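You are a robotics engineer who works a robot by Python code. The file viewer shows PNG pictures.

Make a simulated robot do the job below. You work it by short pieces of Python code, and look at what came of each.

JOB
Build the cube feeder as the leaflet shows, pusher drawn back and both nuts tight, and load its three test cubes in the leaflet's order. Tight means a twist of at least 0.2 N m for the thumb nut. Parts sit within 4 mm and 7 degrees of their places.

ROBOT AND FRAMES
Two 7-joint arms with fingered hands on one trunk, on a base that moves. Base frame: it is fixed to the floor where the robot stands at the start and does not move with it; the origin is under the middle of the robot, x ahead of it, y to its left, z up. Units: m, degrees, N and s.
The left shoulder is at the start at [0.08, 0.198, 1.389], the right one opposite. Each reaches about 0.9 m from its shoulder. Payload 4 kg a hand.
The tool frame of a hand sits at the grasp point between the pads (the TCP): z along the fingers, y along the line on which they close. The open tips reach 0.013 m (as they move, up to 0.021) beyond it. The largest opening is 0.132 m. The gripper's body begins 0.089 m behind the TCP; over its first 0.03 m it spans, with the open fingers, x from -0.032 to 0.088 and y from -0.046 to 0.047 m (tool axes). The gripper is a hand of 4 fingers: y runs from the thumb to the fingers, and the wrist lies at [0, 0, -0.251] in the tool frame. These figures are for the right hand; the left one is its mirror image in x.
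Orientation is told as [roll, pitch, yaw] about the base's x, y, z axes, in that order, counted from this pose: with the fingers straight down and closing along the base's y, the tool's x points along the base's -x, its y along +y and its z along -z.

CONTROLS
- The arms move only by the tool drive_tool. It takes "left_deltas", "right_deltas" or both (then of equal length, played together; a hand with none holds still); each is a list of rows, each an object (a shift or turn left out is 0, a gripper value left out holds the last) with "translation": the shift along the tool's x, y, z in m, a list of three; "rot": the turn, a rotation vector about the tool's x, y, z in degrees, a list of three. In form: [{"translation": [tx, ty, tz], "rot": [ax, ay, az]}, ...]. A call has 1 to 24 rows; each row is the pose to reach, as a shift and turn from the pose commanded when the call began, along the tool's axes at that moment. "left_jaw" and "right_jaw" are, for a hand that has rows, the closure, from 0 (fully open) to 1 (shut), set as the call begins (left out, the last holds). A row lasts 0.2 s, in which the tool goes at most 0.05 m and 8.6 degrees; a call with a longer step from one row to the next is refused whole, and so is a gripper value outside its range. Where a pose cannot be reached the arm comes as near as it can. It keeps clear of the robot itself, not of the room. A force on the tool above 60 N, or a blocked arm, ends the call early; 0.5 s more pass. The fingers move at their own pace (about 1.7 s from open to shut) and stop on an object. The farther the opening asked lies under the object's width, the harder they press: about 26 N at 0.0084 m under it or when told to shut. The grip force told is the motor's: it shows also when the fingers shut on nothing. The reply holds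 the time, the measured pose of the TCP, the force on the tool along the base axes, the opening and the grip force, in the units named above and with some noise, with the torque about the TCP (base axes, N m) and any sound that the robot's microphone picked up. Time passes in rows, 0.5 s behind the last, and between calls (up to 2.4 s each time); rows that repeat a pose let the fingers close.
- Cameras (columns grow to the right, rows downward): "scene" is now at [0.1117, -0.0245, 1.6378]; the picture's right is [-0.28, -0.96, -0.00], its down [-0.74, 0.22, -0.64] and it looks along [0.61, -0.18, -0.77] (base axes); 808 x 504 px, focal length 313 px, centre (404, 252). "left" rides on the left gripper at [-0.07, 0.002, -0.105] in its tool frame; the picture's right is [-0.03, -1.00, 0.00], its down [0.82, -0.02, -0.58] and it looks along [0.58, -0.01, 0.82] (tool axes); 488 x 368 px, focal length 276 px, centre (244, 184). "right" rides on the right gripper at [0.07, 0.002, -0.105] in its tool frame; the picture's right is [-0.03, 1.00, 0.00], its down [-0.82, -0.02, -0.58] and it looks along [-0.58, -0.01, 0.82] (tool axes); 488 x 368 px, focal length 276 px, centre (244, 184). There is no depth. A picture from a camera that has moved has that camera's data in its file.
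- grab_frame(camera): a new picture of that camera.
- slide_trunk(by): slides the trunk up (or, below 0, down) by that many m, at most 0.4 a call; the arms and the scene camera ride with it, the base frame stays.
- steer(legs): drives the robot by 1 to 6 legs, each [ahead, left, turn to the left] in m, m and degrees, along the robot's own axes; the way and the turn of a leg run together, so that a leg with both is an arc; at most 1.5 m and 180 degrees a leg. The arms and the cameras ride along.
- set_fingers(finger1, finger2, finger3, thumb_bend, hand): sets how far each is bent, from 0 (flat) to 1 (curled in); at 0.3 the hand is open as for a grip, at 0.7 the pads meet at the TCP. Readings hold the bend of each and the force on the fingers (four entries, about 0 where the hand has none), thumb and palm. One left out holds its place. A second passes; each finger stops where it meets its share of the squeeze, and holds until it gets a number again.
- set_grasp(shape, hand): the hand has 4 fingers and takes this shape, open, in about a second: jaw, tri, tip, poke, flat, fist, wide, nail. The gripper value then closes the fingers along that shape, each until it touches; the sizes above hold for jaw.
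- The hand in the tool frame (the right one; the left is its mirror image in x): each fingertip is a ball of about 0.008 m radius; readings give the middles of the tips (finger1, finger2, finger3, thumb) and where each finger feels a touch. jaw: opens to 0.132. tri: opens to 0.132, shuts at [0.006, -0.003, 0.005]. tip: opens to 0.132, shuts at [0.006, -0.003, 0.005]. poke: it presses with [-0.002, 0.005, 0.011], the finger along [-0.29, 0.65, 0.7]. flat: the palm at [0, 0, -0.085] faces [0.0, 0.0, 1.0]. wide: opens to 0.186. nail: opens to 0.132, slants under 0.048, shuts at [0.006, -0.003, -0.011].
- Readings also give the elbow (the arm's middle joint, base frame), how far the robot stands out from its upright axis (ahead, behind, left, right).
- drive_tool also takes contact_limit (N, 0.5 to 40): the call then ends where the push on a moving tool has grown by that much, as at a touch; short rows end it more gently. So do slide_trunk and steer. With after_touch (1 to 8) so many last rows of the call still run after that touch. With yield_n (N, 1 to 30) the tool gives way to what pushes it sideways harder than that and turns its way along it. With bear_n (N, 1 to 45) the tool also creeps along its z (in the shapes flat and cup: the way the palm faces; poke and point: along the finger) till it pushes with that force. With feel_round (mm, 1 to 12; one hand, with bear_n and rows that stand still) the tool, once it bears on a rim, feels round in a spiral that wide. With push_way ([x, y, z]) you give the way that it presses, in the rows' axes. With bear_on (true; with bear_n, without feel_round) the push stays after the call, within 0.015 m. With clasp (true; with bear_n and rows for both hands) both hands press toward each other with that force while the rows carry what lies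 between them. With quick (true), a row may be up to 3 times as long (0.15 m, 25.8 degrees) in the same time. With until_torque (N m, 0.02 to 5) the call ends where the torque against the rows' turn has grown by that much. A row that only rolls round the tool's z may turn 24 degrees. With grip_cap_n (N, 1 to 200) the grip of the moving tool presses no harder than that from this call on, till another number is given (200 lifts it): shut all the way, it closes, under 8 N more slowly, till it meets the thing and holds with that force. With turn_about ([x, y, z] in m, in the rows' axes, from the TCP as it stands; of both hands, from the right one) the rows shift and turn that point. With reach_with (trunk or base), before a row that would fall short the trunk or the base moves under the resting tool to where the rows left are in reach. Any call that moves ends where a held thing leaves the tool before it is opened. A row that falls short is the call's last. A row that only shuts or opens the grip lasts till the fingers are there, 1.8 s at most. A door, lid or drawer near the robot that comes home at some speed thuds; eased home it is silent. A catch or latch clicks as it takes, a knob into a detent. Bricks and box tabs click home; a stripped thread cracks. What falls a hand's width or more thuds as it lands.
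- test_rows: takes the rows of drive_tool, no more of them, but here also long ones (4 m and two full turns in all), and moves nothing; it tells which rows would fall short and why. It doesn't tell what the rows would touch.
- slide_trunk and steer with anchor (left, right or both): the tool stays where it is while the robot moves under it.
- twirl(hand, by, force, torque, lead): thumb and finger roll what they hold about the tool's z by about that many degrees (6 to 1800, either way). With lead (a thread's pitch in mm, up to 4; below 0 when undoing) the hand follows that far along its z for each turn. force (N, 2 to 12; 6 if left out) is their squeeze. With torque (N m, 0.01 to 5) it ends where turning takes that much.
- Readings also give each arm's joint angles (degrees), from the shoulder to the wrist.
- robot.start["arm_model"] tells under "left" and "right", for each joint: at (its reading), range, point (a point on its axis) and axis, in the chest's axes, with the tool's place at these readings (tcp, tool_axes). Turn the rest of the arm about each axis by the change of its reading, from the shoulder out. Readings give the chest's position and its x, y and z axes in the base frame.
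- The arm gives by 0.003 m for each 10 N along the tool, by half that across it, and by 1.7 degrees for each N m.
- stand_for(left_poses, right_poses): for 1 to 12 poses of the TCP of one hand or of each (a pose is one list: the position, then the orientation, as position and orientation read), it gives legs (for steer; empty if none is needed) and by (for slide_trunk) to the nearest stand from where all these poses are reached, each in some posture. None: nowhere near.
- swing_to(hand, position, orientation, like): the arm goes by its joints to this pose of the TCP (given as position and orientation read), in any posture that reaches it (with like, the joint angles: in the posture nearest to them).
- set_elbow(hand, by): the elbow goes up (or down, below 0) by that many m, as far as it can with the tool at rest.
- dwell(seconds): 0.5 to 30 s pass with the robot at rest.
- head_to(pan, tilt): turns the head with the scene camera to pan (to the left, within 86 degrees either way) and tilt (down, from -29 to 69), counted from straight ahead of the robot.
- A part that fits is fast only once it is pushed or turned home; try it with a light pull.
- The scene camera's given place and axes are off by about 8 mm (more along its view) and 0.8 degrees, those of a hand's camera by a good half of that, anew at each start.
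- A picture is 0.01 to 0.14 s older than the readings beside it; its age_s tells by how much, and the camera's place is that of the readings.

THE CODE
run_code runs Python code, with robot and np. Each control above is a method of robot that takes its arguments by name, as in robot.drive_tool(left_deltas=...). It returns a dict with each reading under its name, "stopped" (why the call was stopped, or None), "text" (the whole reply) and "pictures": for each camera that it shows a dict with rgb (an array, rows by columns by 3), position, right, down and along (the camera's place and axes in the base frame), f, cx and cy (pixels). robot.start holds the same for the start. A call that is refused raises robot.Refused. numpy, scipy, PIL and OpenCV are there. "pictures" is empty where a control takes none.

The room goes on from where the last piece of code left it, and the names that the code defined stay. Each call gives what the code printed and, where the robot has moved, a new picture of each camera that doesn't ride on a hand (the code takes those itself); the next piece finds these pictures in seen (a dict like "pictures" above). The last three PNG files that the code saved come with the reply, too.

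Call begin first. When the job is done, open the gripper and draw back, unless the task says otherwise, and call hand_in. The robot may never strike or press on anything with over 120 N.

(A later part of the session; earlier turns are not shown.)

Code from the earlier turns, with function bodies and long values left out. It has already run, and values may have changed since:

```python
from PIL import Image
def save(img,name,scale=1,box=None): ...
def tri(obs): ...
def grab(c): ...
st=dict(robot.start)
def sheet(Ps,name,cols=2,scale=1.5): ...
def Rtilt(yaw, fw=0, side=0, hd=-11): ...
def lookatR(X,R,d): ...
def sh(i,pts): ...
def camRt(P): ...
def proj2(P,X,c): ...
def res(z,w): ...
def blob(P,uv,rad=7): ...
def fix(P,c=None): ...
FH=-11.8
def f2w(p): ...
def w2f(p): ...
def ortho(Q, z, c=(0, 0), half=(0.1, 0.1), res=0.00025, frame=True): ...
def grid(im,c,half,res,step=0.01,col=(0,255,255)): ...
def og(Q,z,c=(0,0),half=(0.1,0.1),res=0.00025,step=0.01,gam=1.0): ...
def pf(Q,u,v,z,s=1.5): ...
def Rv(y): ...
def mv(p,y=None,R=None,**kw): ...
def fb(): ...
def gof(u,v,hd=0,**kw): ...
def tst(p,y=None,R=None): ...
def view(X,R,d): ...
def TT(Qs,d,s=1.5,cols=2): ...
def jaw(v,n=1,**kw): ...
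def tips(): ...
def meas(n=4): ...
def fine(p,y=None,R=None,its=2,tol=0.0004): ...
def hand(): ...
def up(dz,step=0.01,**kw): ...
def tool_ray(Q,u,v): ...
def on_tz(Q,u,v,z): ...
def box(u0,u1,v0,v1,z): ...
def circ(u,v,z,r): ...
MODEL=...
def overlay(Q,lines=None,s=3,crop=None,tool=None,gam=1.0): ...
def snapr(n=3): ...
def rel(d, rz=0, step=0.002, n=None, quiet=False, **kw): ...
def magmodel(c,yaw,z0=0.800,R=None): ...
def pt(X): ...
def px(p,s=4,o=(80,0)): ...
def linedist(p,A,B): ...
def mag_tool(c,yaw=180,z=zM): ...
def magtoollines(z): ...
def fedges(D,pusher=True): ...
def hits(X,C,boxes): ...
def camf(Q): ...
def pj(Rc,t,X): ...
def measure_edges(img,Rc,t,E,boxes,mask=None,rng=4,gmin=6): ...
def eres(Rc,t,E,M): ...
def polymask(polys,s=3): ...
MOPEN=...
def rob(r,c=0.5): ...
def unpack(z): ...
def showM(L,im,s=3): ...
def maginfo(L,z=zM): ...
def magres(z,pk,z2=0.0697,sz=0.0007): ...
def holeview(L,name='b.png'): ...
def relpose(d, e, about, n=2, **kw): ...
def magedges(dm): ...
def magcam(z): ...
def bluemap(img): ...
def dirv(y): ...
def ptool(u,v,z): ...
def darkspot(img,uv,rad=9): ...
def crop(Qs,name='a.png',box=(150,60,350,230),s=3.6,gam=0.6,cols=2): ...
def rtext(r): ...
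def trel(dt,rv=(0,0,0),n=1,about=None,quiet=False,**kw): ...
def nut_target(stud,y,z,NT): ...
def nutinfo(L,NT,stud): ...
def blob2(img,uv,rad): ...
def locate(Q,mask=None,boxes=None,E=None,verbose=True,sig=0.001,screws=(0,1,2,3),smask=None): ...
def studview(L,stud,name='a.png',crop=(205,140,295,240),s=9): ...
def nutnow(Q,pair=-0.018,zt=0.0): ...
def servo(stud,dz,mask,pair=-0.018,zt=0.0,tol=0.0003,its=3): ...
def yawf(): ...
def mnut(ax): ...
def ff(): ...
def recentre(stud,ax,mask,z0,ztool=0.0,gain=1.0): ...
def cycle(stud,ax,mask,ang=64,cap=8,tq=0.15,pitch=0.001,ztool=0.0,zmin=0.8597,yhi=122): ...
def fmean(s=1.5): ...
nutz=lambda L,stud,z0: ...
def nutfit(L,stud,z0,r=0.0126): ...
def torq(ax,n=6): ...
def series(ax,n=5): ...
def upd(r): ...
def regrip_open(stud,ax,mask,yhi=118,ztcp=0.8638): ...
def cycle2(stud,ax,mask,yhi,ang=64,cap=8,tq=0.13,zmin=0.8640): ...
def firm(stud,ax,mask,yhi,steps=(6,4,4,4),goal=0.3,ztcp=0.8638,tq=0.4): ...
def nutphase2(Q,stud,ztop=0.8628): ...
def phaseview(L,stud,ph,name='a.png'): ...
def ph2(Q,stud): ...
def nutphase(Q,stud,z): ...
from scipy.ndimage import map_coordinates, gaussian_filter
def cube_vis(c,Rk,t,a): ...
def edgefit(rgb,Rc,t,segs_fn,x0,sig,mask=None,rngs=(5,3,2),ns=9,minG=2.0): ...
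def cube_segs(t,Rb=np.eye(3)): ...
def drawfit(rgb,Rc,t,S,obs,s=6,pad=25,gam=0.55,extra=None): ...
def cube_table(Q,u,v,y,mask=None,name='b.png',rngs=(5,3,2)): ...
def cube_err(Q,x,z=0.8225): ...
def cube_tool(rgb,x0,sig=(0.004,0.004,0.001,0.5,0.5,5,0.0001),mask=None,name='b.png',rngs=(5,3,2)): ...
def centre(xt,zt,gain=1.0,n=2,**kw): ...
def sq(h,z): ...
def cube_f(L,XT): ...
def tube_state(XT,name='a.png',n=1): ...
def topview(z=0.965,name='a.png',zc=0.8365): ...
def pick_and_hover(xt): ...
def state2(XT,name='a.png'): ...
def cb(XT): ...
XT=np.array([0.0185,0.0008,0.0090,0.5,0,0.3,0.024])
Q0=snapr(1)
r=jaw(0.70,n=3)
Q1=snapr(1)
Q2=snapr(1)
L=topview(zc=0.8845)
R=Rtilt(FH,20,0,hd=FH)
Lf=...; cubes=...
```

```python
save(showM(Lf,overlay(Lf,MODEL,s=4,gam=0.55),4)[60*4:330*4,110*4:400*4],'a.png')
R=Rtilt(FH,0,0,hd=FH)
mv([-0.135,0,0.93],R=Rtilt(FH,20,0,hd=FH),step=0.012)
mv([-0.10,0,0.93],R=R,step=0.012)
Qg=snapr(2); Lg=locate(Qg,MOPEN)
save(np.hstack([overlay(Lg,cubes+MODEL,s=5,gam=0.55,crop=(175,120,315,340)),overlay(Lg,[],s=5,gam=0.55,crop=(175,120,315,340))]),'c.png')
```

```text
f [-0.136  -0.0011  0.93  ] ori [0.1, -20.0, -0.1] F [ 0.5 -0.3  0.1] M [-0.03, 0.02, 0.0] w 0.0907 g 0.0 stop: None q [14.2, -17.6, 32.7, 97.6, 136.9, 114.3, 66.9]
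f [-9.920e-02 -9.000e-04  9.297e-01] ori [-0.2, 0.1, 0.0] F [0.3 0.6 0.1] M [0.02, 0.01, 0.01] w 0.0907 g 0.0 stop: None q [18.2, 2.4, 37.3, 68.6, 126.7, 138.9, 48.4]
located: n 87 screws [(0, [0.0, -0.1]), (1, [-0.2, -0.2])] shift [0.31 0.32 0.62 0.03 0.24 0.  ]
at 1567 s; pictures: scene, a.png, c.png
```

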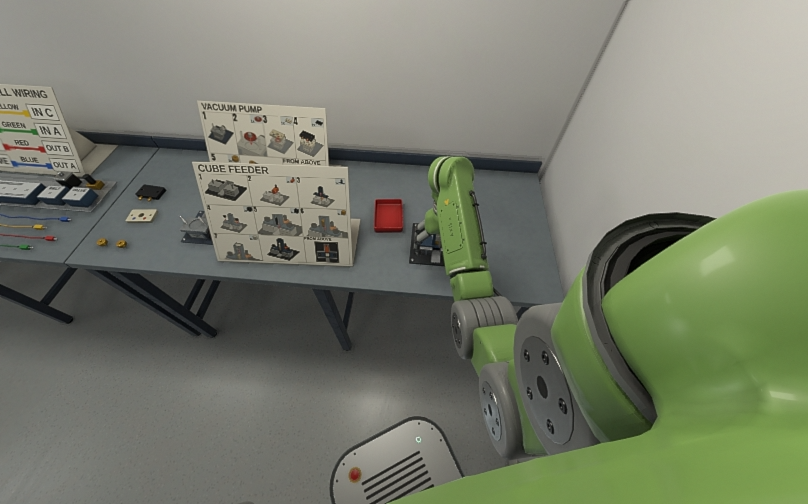

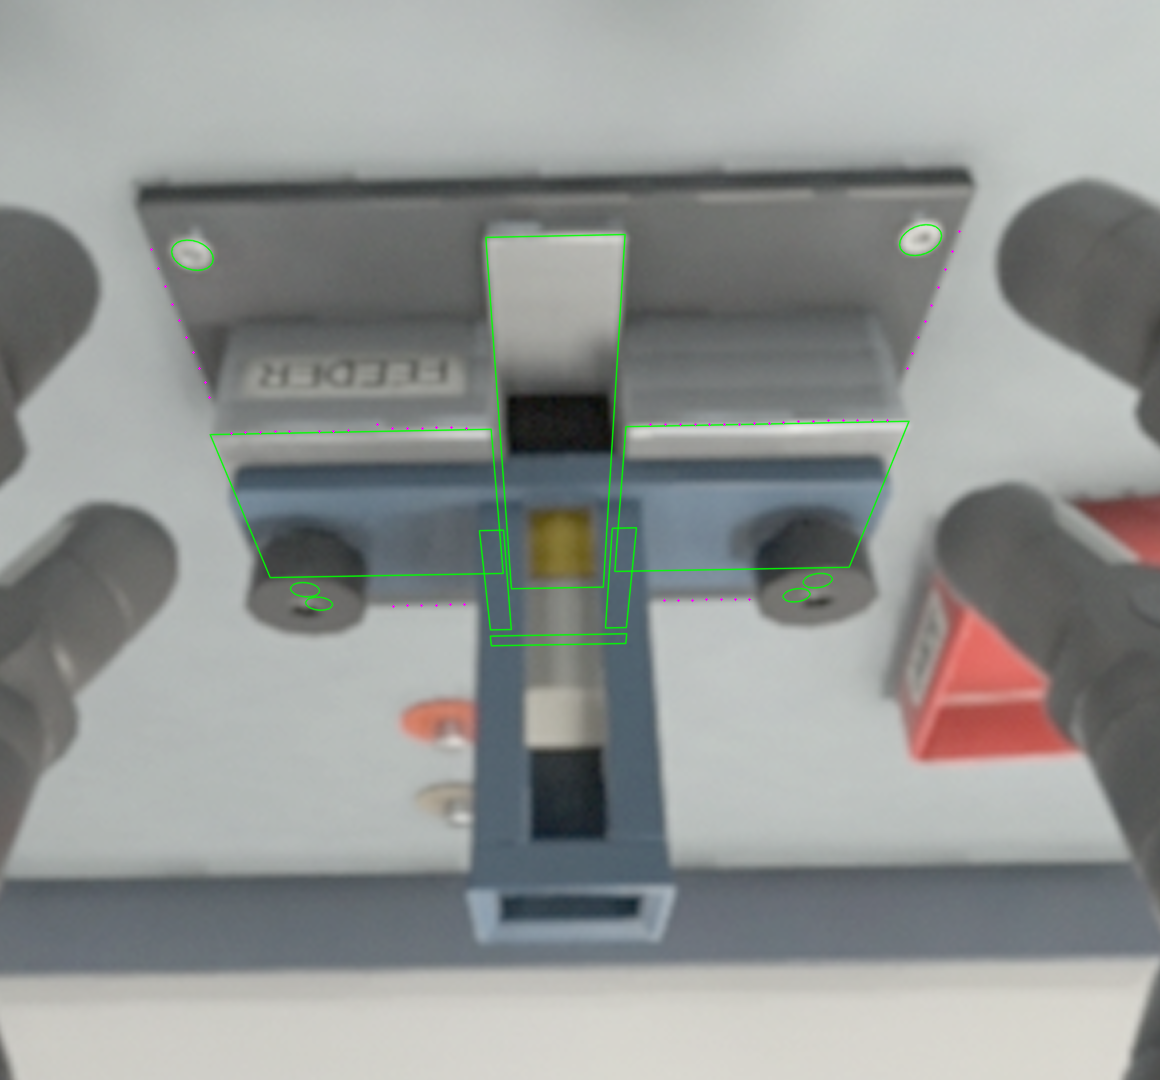

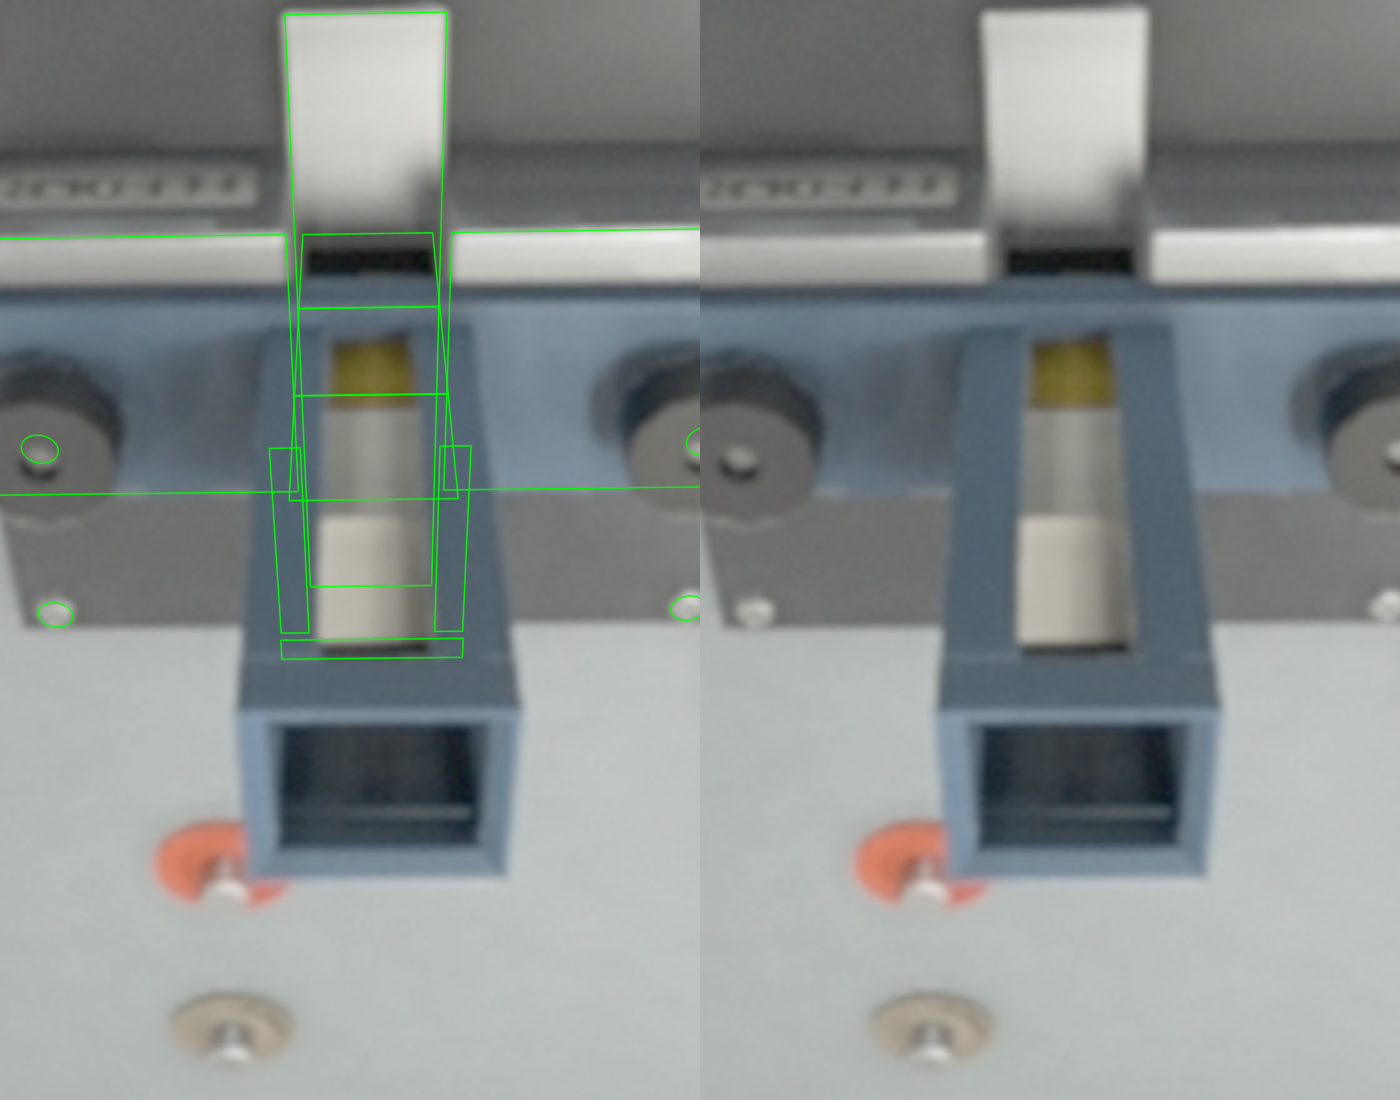

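```python
for nm,a,b in (('black bottom',(372,293),(368,249)),('yellow/white',(378,521),(372,407)),('white top',(381,660),(374,517)),('floor front',(370,92),(365,12)),('rim front',(390,908),(380,708))):
    X,e=tri([(Lf,175+a[0]/5,100+a[1]/5),(Lg,175+b[0]/5,120+b[1]/5)]); print(nm,np.round(w2f(X)*1000,1),e)
print(MODEL[:8])
```

```text
black bottom [-2.990e+01  1.000e-01  8.143e+02] [array([-0.1, -0. ]), array([ 0.1, -0. ])]
yellow/white [-3.210e+01  1.000e-01  8.636e+02] [array([-0.1, -0. ]), array([ 0.1, -0. ])]
white top [-3.140e+01  1.000e-01  8.874e+02] [array([-0.1, -0. ]), array([ 0.1, -0. ])]
floor front [-75.    0.  811.8] [array([-0.1, -0. ]), array([ 0.1, -0. ])]
rim front [-3.700e+01  2.000e-01  9.253e+02] [array([-0.2, -0. ]), array([ 0.2, -0. ])]
[[[-0.048, 0.0135, 0.8385], [0.008, 0.0135, 0.8385], [0.008, 0.07, 0.8385], [-0.048, 0.07, 0.8385], [-0.048, 0.0135, 0.8385]], [[-0.048, -0.07, 0.8385], [0.008, -0.07, 0.8385], [0.008, -0.0135, 0.8385], [-0.048, -0.0135, 0.8385], [-0.048, -0.07, 0.8385]], [[0.06, -0.0195, 0.828], [0.066, -0.0195, 0.828], [0.066, 0.0195, 0.828], [0.06, 0.0195, 0.828], [0.06, -0.0195, 0.828]], [[0.008, 0.0135, 0.826], [0.06, 0.0135, 0.826], [0.06, 0.0195, 0.826], [0.008, 0.0195, 0.826], [0.008, 0.0135, 0.826]], [[0.008, -0.0195, 0.826], [0.06, -0.0195, 0.826], [0.06, -0.0135, 0.826], [0.008, -0.0135, 0.826], [0.008, -0.0195, 0.826]], [[-0.075, -0.0135, 0.8125], [0.06, -0.0135, 0.8125], [0.06, 0.0135, 0.8125], [-0.075, 0.0135, 0.8125], [-0.075, -0.0135, 0.8125]], [[np.float64(-0.017), np.float64(0.054), 0.8585], [np.float64(-0.017102222521132797), np.float64(0.054776457135307564), 0.8585], [np.float64(-0.017401923788646682), np.float64(0.0555), 0.8585], [np.float64(-0.01787867965644036), np.float64(0.05612132034355964), 0.8585], [np.float64(-0.0185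), np.float64(0.056598076211353314), 0.8585], [np.float64(-0.01922354286469244), np.float64(0.056897777478867206), 0.8585], [np.float64(-0.02), np.float64(0.057), 0.8585], [np.float64(-0.020776457135307562), np.float64(0.056897777478867206), 0.8585], [np.float64(-0.0215), np.float64(0.056598076211353314), 0.8585], [np.float64(-0.022121320343559642), np.float64(0.05612132034355964), 0.8585], [np.float64(-0.022598076211353315), np.float64(0.0555), 0.8585], [np.float64(-0.022897777478867204), np.float64(0.054776457135307564), 0.8585], [np.float64(-0.023), np.float64(0.054), 0.8585], [np.float64(-0.022897777478867204), np.float64(0.05322354286469244), 0.8585], [np.float64(-0.02259807621135332), np.float64(0.0525), 0.8585], [np.float64(-0.022121320343559646), np.float64(0.05187867965644036), 0.8585], [np.float64(-0.021500000000000002), np.float64(0.051401923788646685), 0.8585], [np.float64(-0.020776457135307565), np.float64(0.05110222252113279), 0.8585], [np.float64(-0.02), np.float64(0.051), 0.8585], [np.float64(-0.01922354286469244), np.float64(0.05110222252113279), 0.8585], [np.float64(-0.018500000000000003), np.float64(0.051401923788646685), 0.8585], [np.float64(-0.01787867965644036), np.float64(0.05187867965644036), 0.8585], [np.float64(-0.017401923788646686), np.float64(0.0525), 0.8585], [np.float64(-0.017102222521132797), np.float64(0.053223542864692434), 0.8585], [np.float64(-0.017), np.float64(0.054), 0.8585]], [[np.float64(-0.017), np.float64(-0.054), 0.8585], [np.float64(-0.017102222521132797), np.float64(-0.053223542864692434), 0.8585], [np.float64(-0.017401923788646682), np.float64(-0.0525), 0.8585], [np.float64(-0.01787867965644036), np.float64(-0.05187867965644036), 0.8585], [np.float64(-0.0185), np.float64(-0.051401923788646685), 0.8585], [np.float64(-0.01922354286469244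), np.float64(-0.05110222252113279), 0.8585], [np.float64(-0.02), np.float64(-0.051), 0.8585], [np.float64(-0.020776457135307562), np.float64(-0.05110222252113279), 0.8585], [np.float64(-0.0215), np.float64(-0.051401923788646685), 0.8585], [np.float64(-0.022121320343559642), np.float64(-0.05187867965644036), 0.8585], [np.float64(-0.022598076211353315), np.float64(-0.0525), 0.8585], [np.float64(-0.022897777478867204), np.float64(-0.053223542864692434), 0.8585], [np.float64(-0.023), np.float64(-0.054), 0.8585], [np.float64(-0.022897777478867204), np.float64(-0.05477645713530756), 0.8585], [np.float64(-0.02259807621135332), np.float64(-0.0555), 0.8585], [np.float64(-0.022121320343559646), np.float64(-0.05612132034355964), 0.8585], [np.float64(-0.021500000000000002), np.float64(-0.056598076211353314), 0.8585], [np.float64(-0.020776457135307565), np.float64(-0.056897777478867206), 0.8585], [np.float64(-0.02), np.float64(-0.057), 0.8585], [np.float64(-0.01922354286469244), np.float64(-0.056897777478867206), 0.8585], [np.float64(-0.018500000000000003), np.float64(-0.056598076211353314), 0.8585], [np.float64(-0.01787867965644036), np.float64(-0.05612132034355964), 0.8585], [np.float64(-0.017401923788646686), np.float64(-0.0555), 0.8585], [np.float64(-0.017102222521132797), np.float64(-0.054776457135307564), 0.8585], [np.float64(-0.017), np.float64(-0.054), 0.8585]]]
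at 1567 s; pictures: none, as the robot has not moved
```

```python
Vs=[]
for p,fw in (([-0.095,0,0.885],0),([-0.095,0,0.845],0),([-0.10,0,0.85],28)):
    R=Rtilt(FH,fw,0,hd=FH)
    if not tst(p,R=R): continue
    r=mv(p,R=R,step=0.01)
    Q=snapr(2); L=locate(Q,MOPEN); Vs.append(L); print('cam',np.round(w2f(L['position']),4))
ims=[og(L,0.8125,(-0.045,0),(0.04,0.02),0.0001,0.005,0.5) for L in Vs]
save(np.hstack(ims),'a.png')
sheet(Vs,'b.png',cols=3,scale=1)
```

```text
f [-0.0952  0.0012  0.8849] ori [-0.2, 0.0, 0.0] F [0.1 0.5 0. ] M [0.0, 0.0, -0.01] w 0.0907 g 0.0 stop: None q [18.2, 5.6, 28.8, 67.6, 134.4, 127.6, 56.2]
located: n 79 screws [(0, [0.2, -0.1]), (1, [-0.3, -0.2])] shift [ 2.04 -0.94  0.73 -0.11  0.35  0.06]
cam [-1.615e-01 -2.000e-04  9.852e-01]
f [-9.510e-02 -7.000e-04  8.441e-01] ori [0.3, -0.1, 0.1] F [ 0.3  0.1 -0.8] M [0.01, -0.02, -0.02] w 0.0907 g 0.0 stop: None q [18.6, 7.7, 22.6, 65.5, 140.7, 117.6, 61.8]
located: n 73 screws [(0, [0.1, -0.1]), (1, [-0.1, -0.2])] shift [-0.37 -0.89  0.15 -0.    0.38 -0.06]
cam [-0.1612 -0.0024  0.9445]
f [-0.0999  0.0016  0.8508] ori [-0.4, -28.0, 0.3] F [-0.4 -0.2 -0.2] M [0.0, -0.02, 0.02] w 0.0907 g 0.1 stop: None q [13.9, -12.5, 19.7, 90.3, 147.8, 83.7, 82.6]
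located: n 48 screws [] shift [-0.22  0.43  0.29  0.05 -0.02  0.03]
cam [-2.058e-01 -9.000e-04  9.074e-01]
at 1575 s; pictures: scene, a.png, b.png
```

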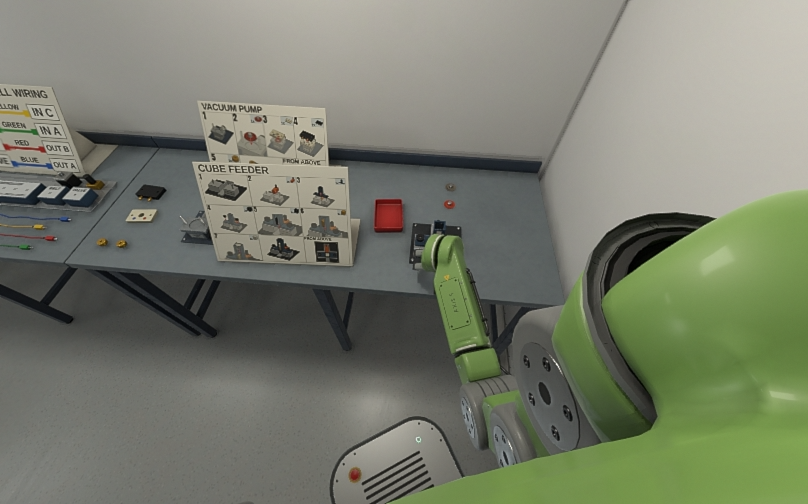

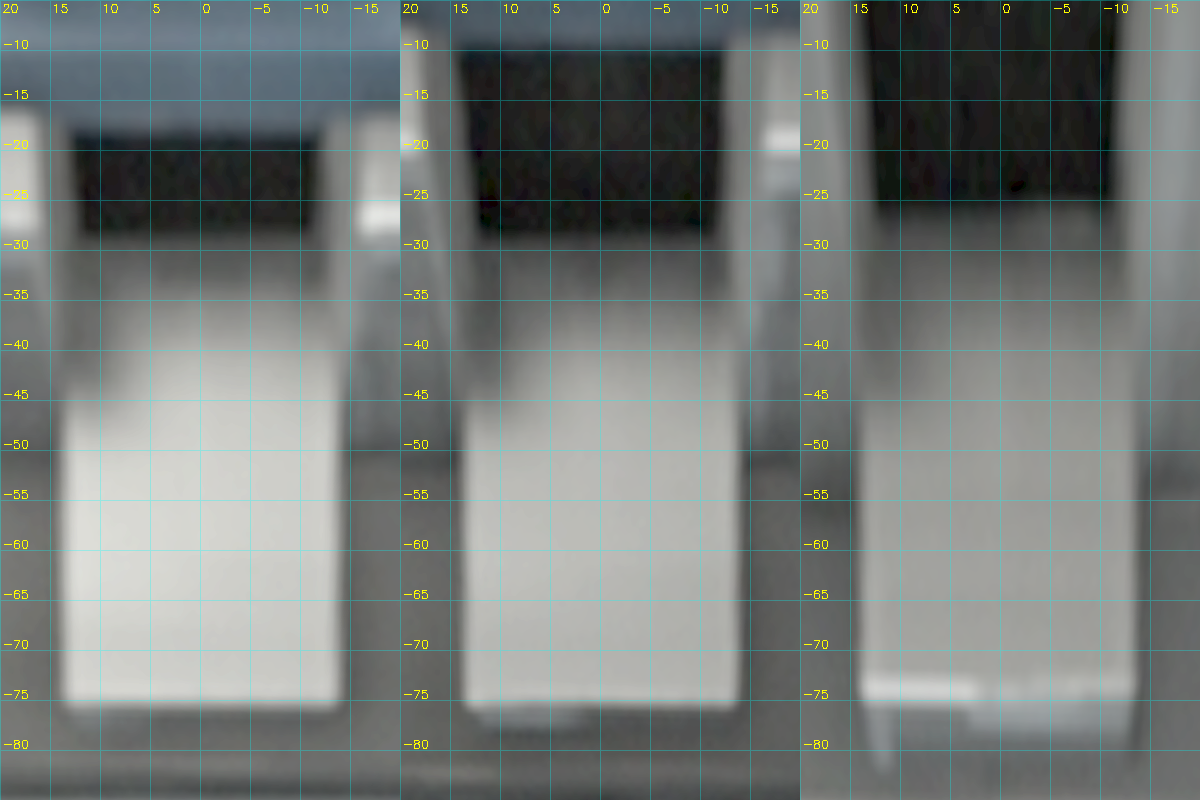

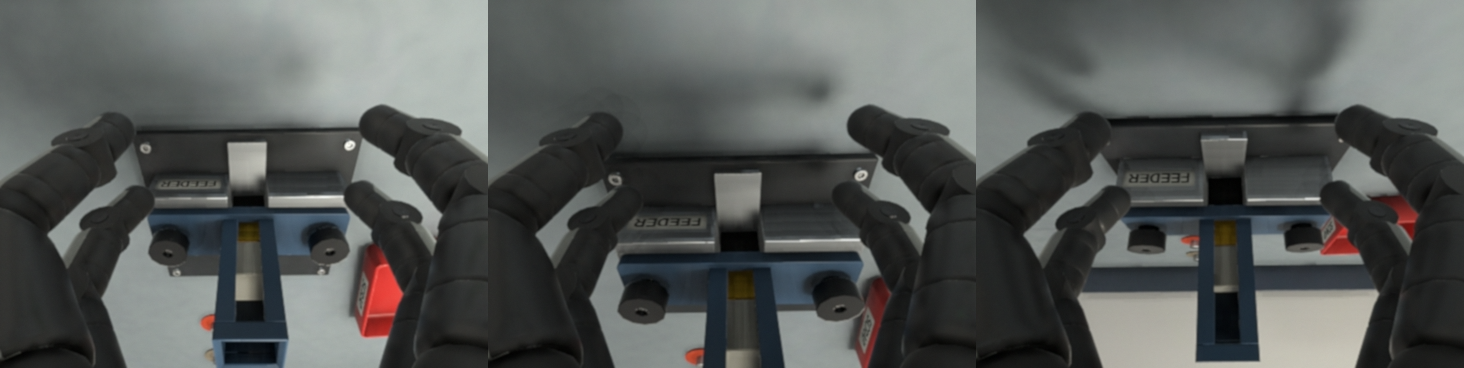

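```python
mv([-0.13,0,0.90],R=Rtilt(FH,20,0,hd=FH),step=0.012)
def cross(xs,p,lo,hi):
    m=(lo+hi)/2; i=np.where((p[:-1]-m)*(p[1:]-m)<=0)[0]
    return [round(float(xs[k]+(m-p[k])/(p[k+1]-p[k])*(xs[k+1]-xs[k]))*1000,1) for k in i]
for L in Vs+[Lf,Lg]:
    c=w2f(L['position']); el=np.degrees(np.arctan2(c[2]-0.8125,-0.03-c[0]))
    im=ortho(L,0.8125,(-0.045,0),(0.04,0.02),0.0001).astype(float).mean(2)
    us=-0.005-(np.arange(800)+.5)*0.0001
    out=[]
    for g in (1,2.2):
        p=((im[:,150:280]/255)**g).mean(1); w=0.0022 if el>35 else 0.004
        gq=np.gradient(gaussian_filter(np.log(p+ (0.02 if g==1 else 0.001)),5)); k=180+np.argmax(gq[180:290]); u0=us[k]
        s=(np.abs(us-u0)<w); ps=p[s]
        s2=(np.abs(us+0.075)<0.0025)
        out.append((cross(us[s],ps,ps[0],ps[-1]),cross(us[s2],p[s2],p[s2][0],p[s2][-1])))
    print(round(el),out)
```

```text
f [-1.298e-01  5.000e-04  8.996e-01] ori [0.3, -20.1, -0.2] F [ 0.1 -1.   0.4] M [-0.05, 0.0, -0.03] w 0.0907 g 0.1 stop: None q [14.4, -15.5, 28.4, 94.9, 140.8, 107.1, 70.8]
53 [([-28.9], [-75.4]), ([-29.3], [-75.2])]
45 [([-29.0], [-75.5]), ([-29.6], [-75.3])]
28 [([-26.4], [-76.1]), ([-27.2], [-76.0])]
41 [([-27.9], [-75.7]), ([-28.7], [-75.5])]
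58 [([-28.9], [-75.3]), ([-29.4], [-75.0])]
at 1576 s; pictures: scene
```

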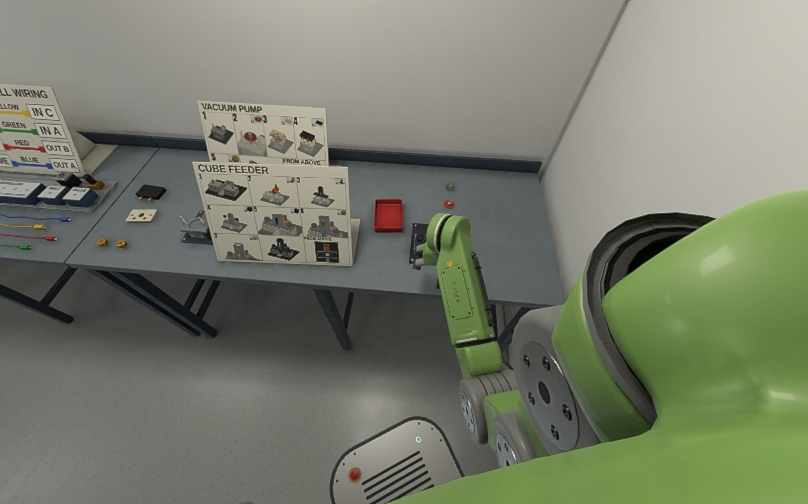

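```python
mv([-0.17,-0.03,0.98],R=Rtilt(FH,10,0,hd=FH),step=0.02)
jaw(0.0,n=3,grip_cap_n=200)
p=[-0.19,-0.16,1.02]
if tst(p,R=Rtilt(FH,10,0,hd=FH)): mv(p,R=Rtilt(FH,10,0,hd=FH),step=0.02)
upd(robot.dwell(seconds=2))
S=grab('scene'); save(255*(S['rgb']/255.)**0.75,'a.png',6,(350,165,520,290))
Q=snapr(1); save(255*(Q['rgb']/255.)**0.7,'b.png',2)
print(st['left_width'],st['right_width'],w2f(st['left_position']))
```

```text
f [-0.1696 -0.0309  0.981 ] ori [0.0, -10.1, 0.1] F [-0.5 -1.   0.1] M [0.0, 0.01, -0.01] w 0.0907 g 0.1 stop: None q [19.7, -22.5, 49.0, 93.9, 121.8, 143.1, 43.0]
f [-0.1938 -0.1608  1.0205] ori [0.2, -9.7, -0.2] F [-0.  -0.4 -0.8] M [0.01, -0.01, 0.02] w 0.1313 g 0.1 stop: None q [43.6, -31.8, 64.3, 91.0, 119.5, 151.6, 14.8]
0.1317 0.1313 [-0.97169279  0.61078671  0.9266    ]
at 1583 s; pictures: scene, a.png, b.png
```

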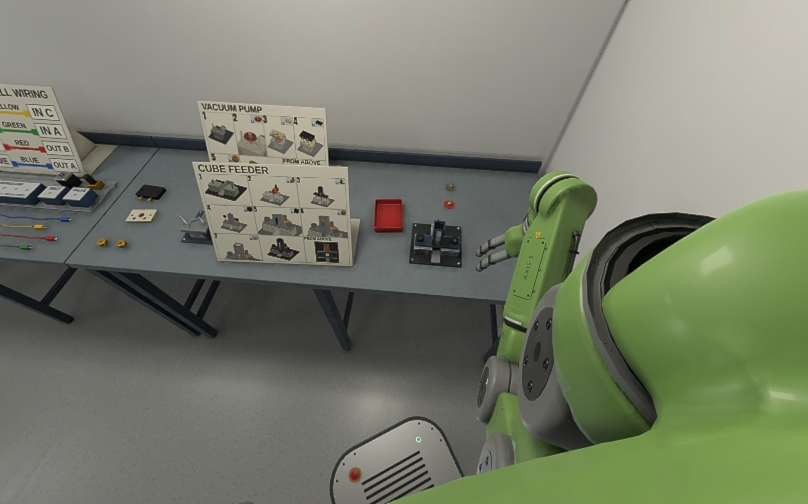

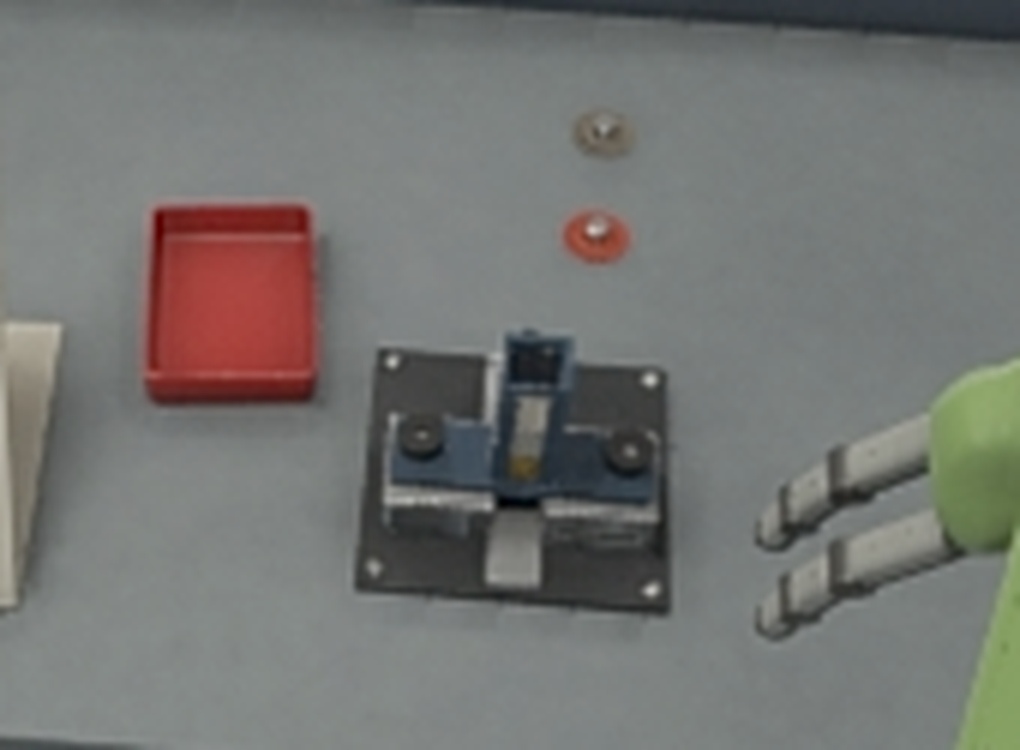

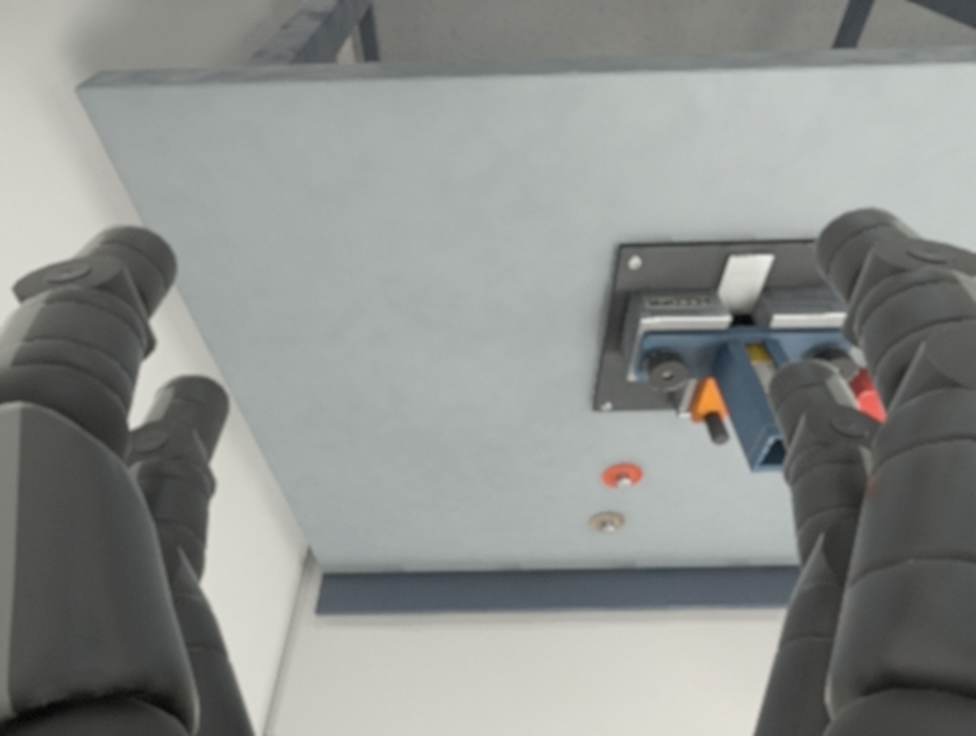

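Request:
hand_in()

```text
Handed in.
```

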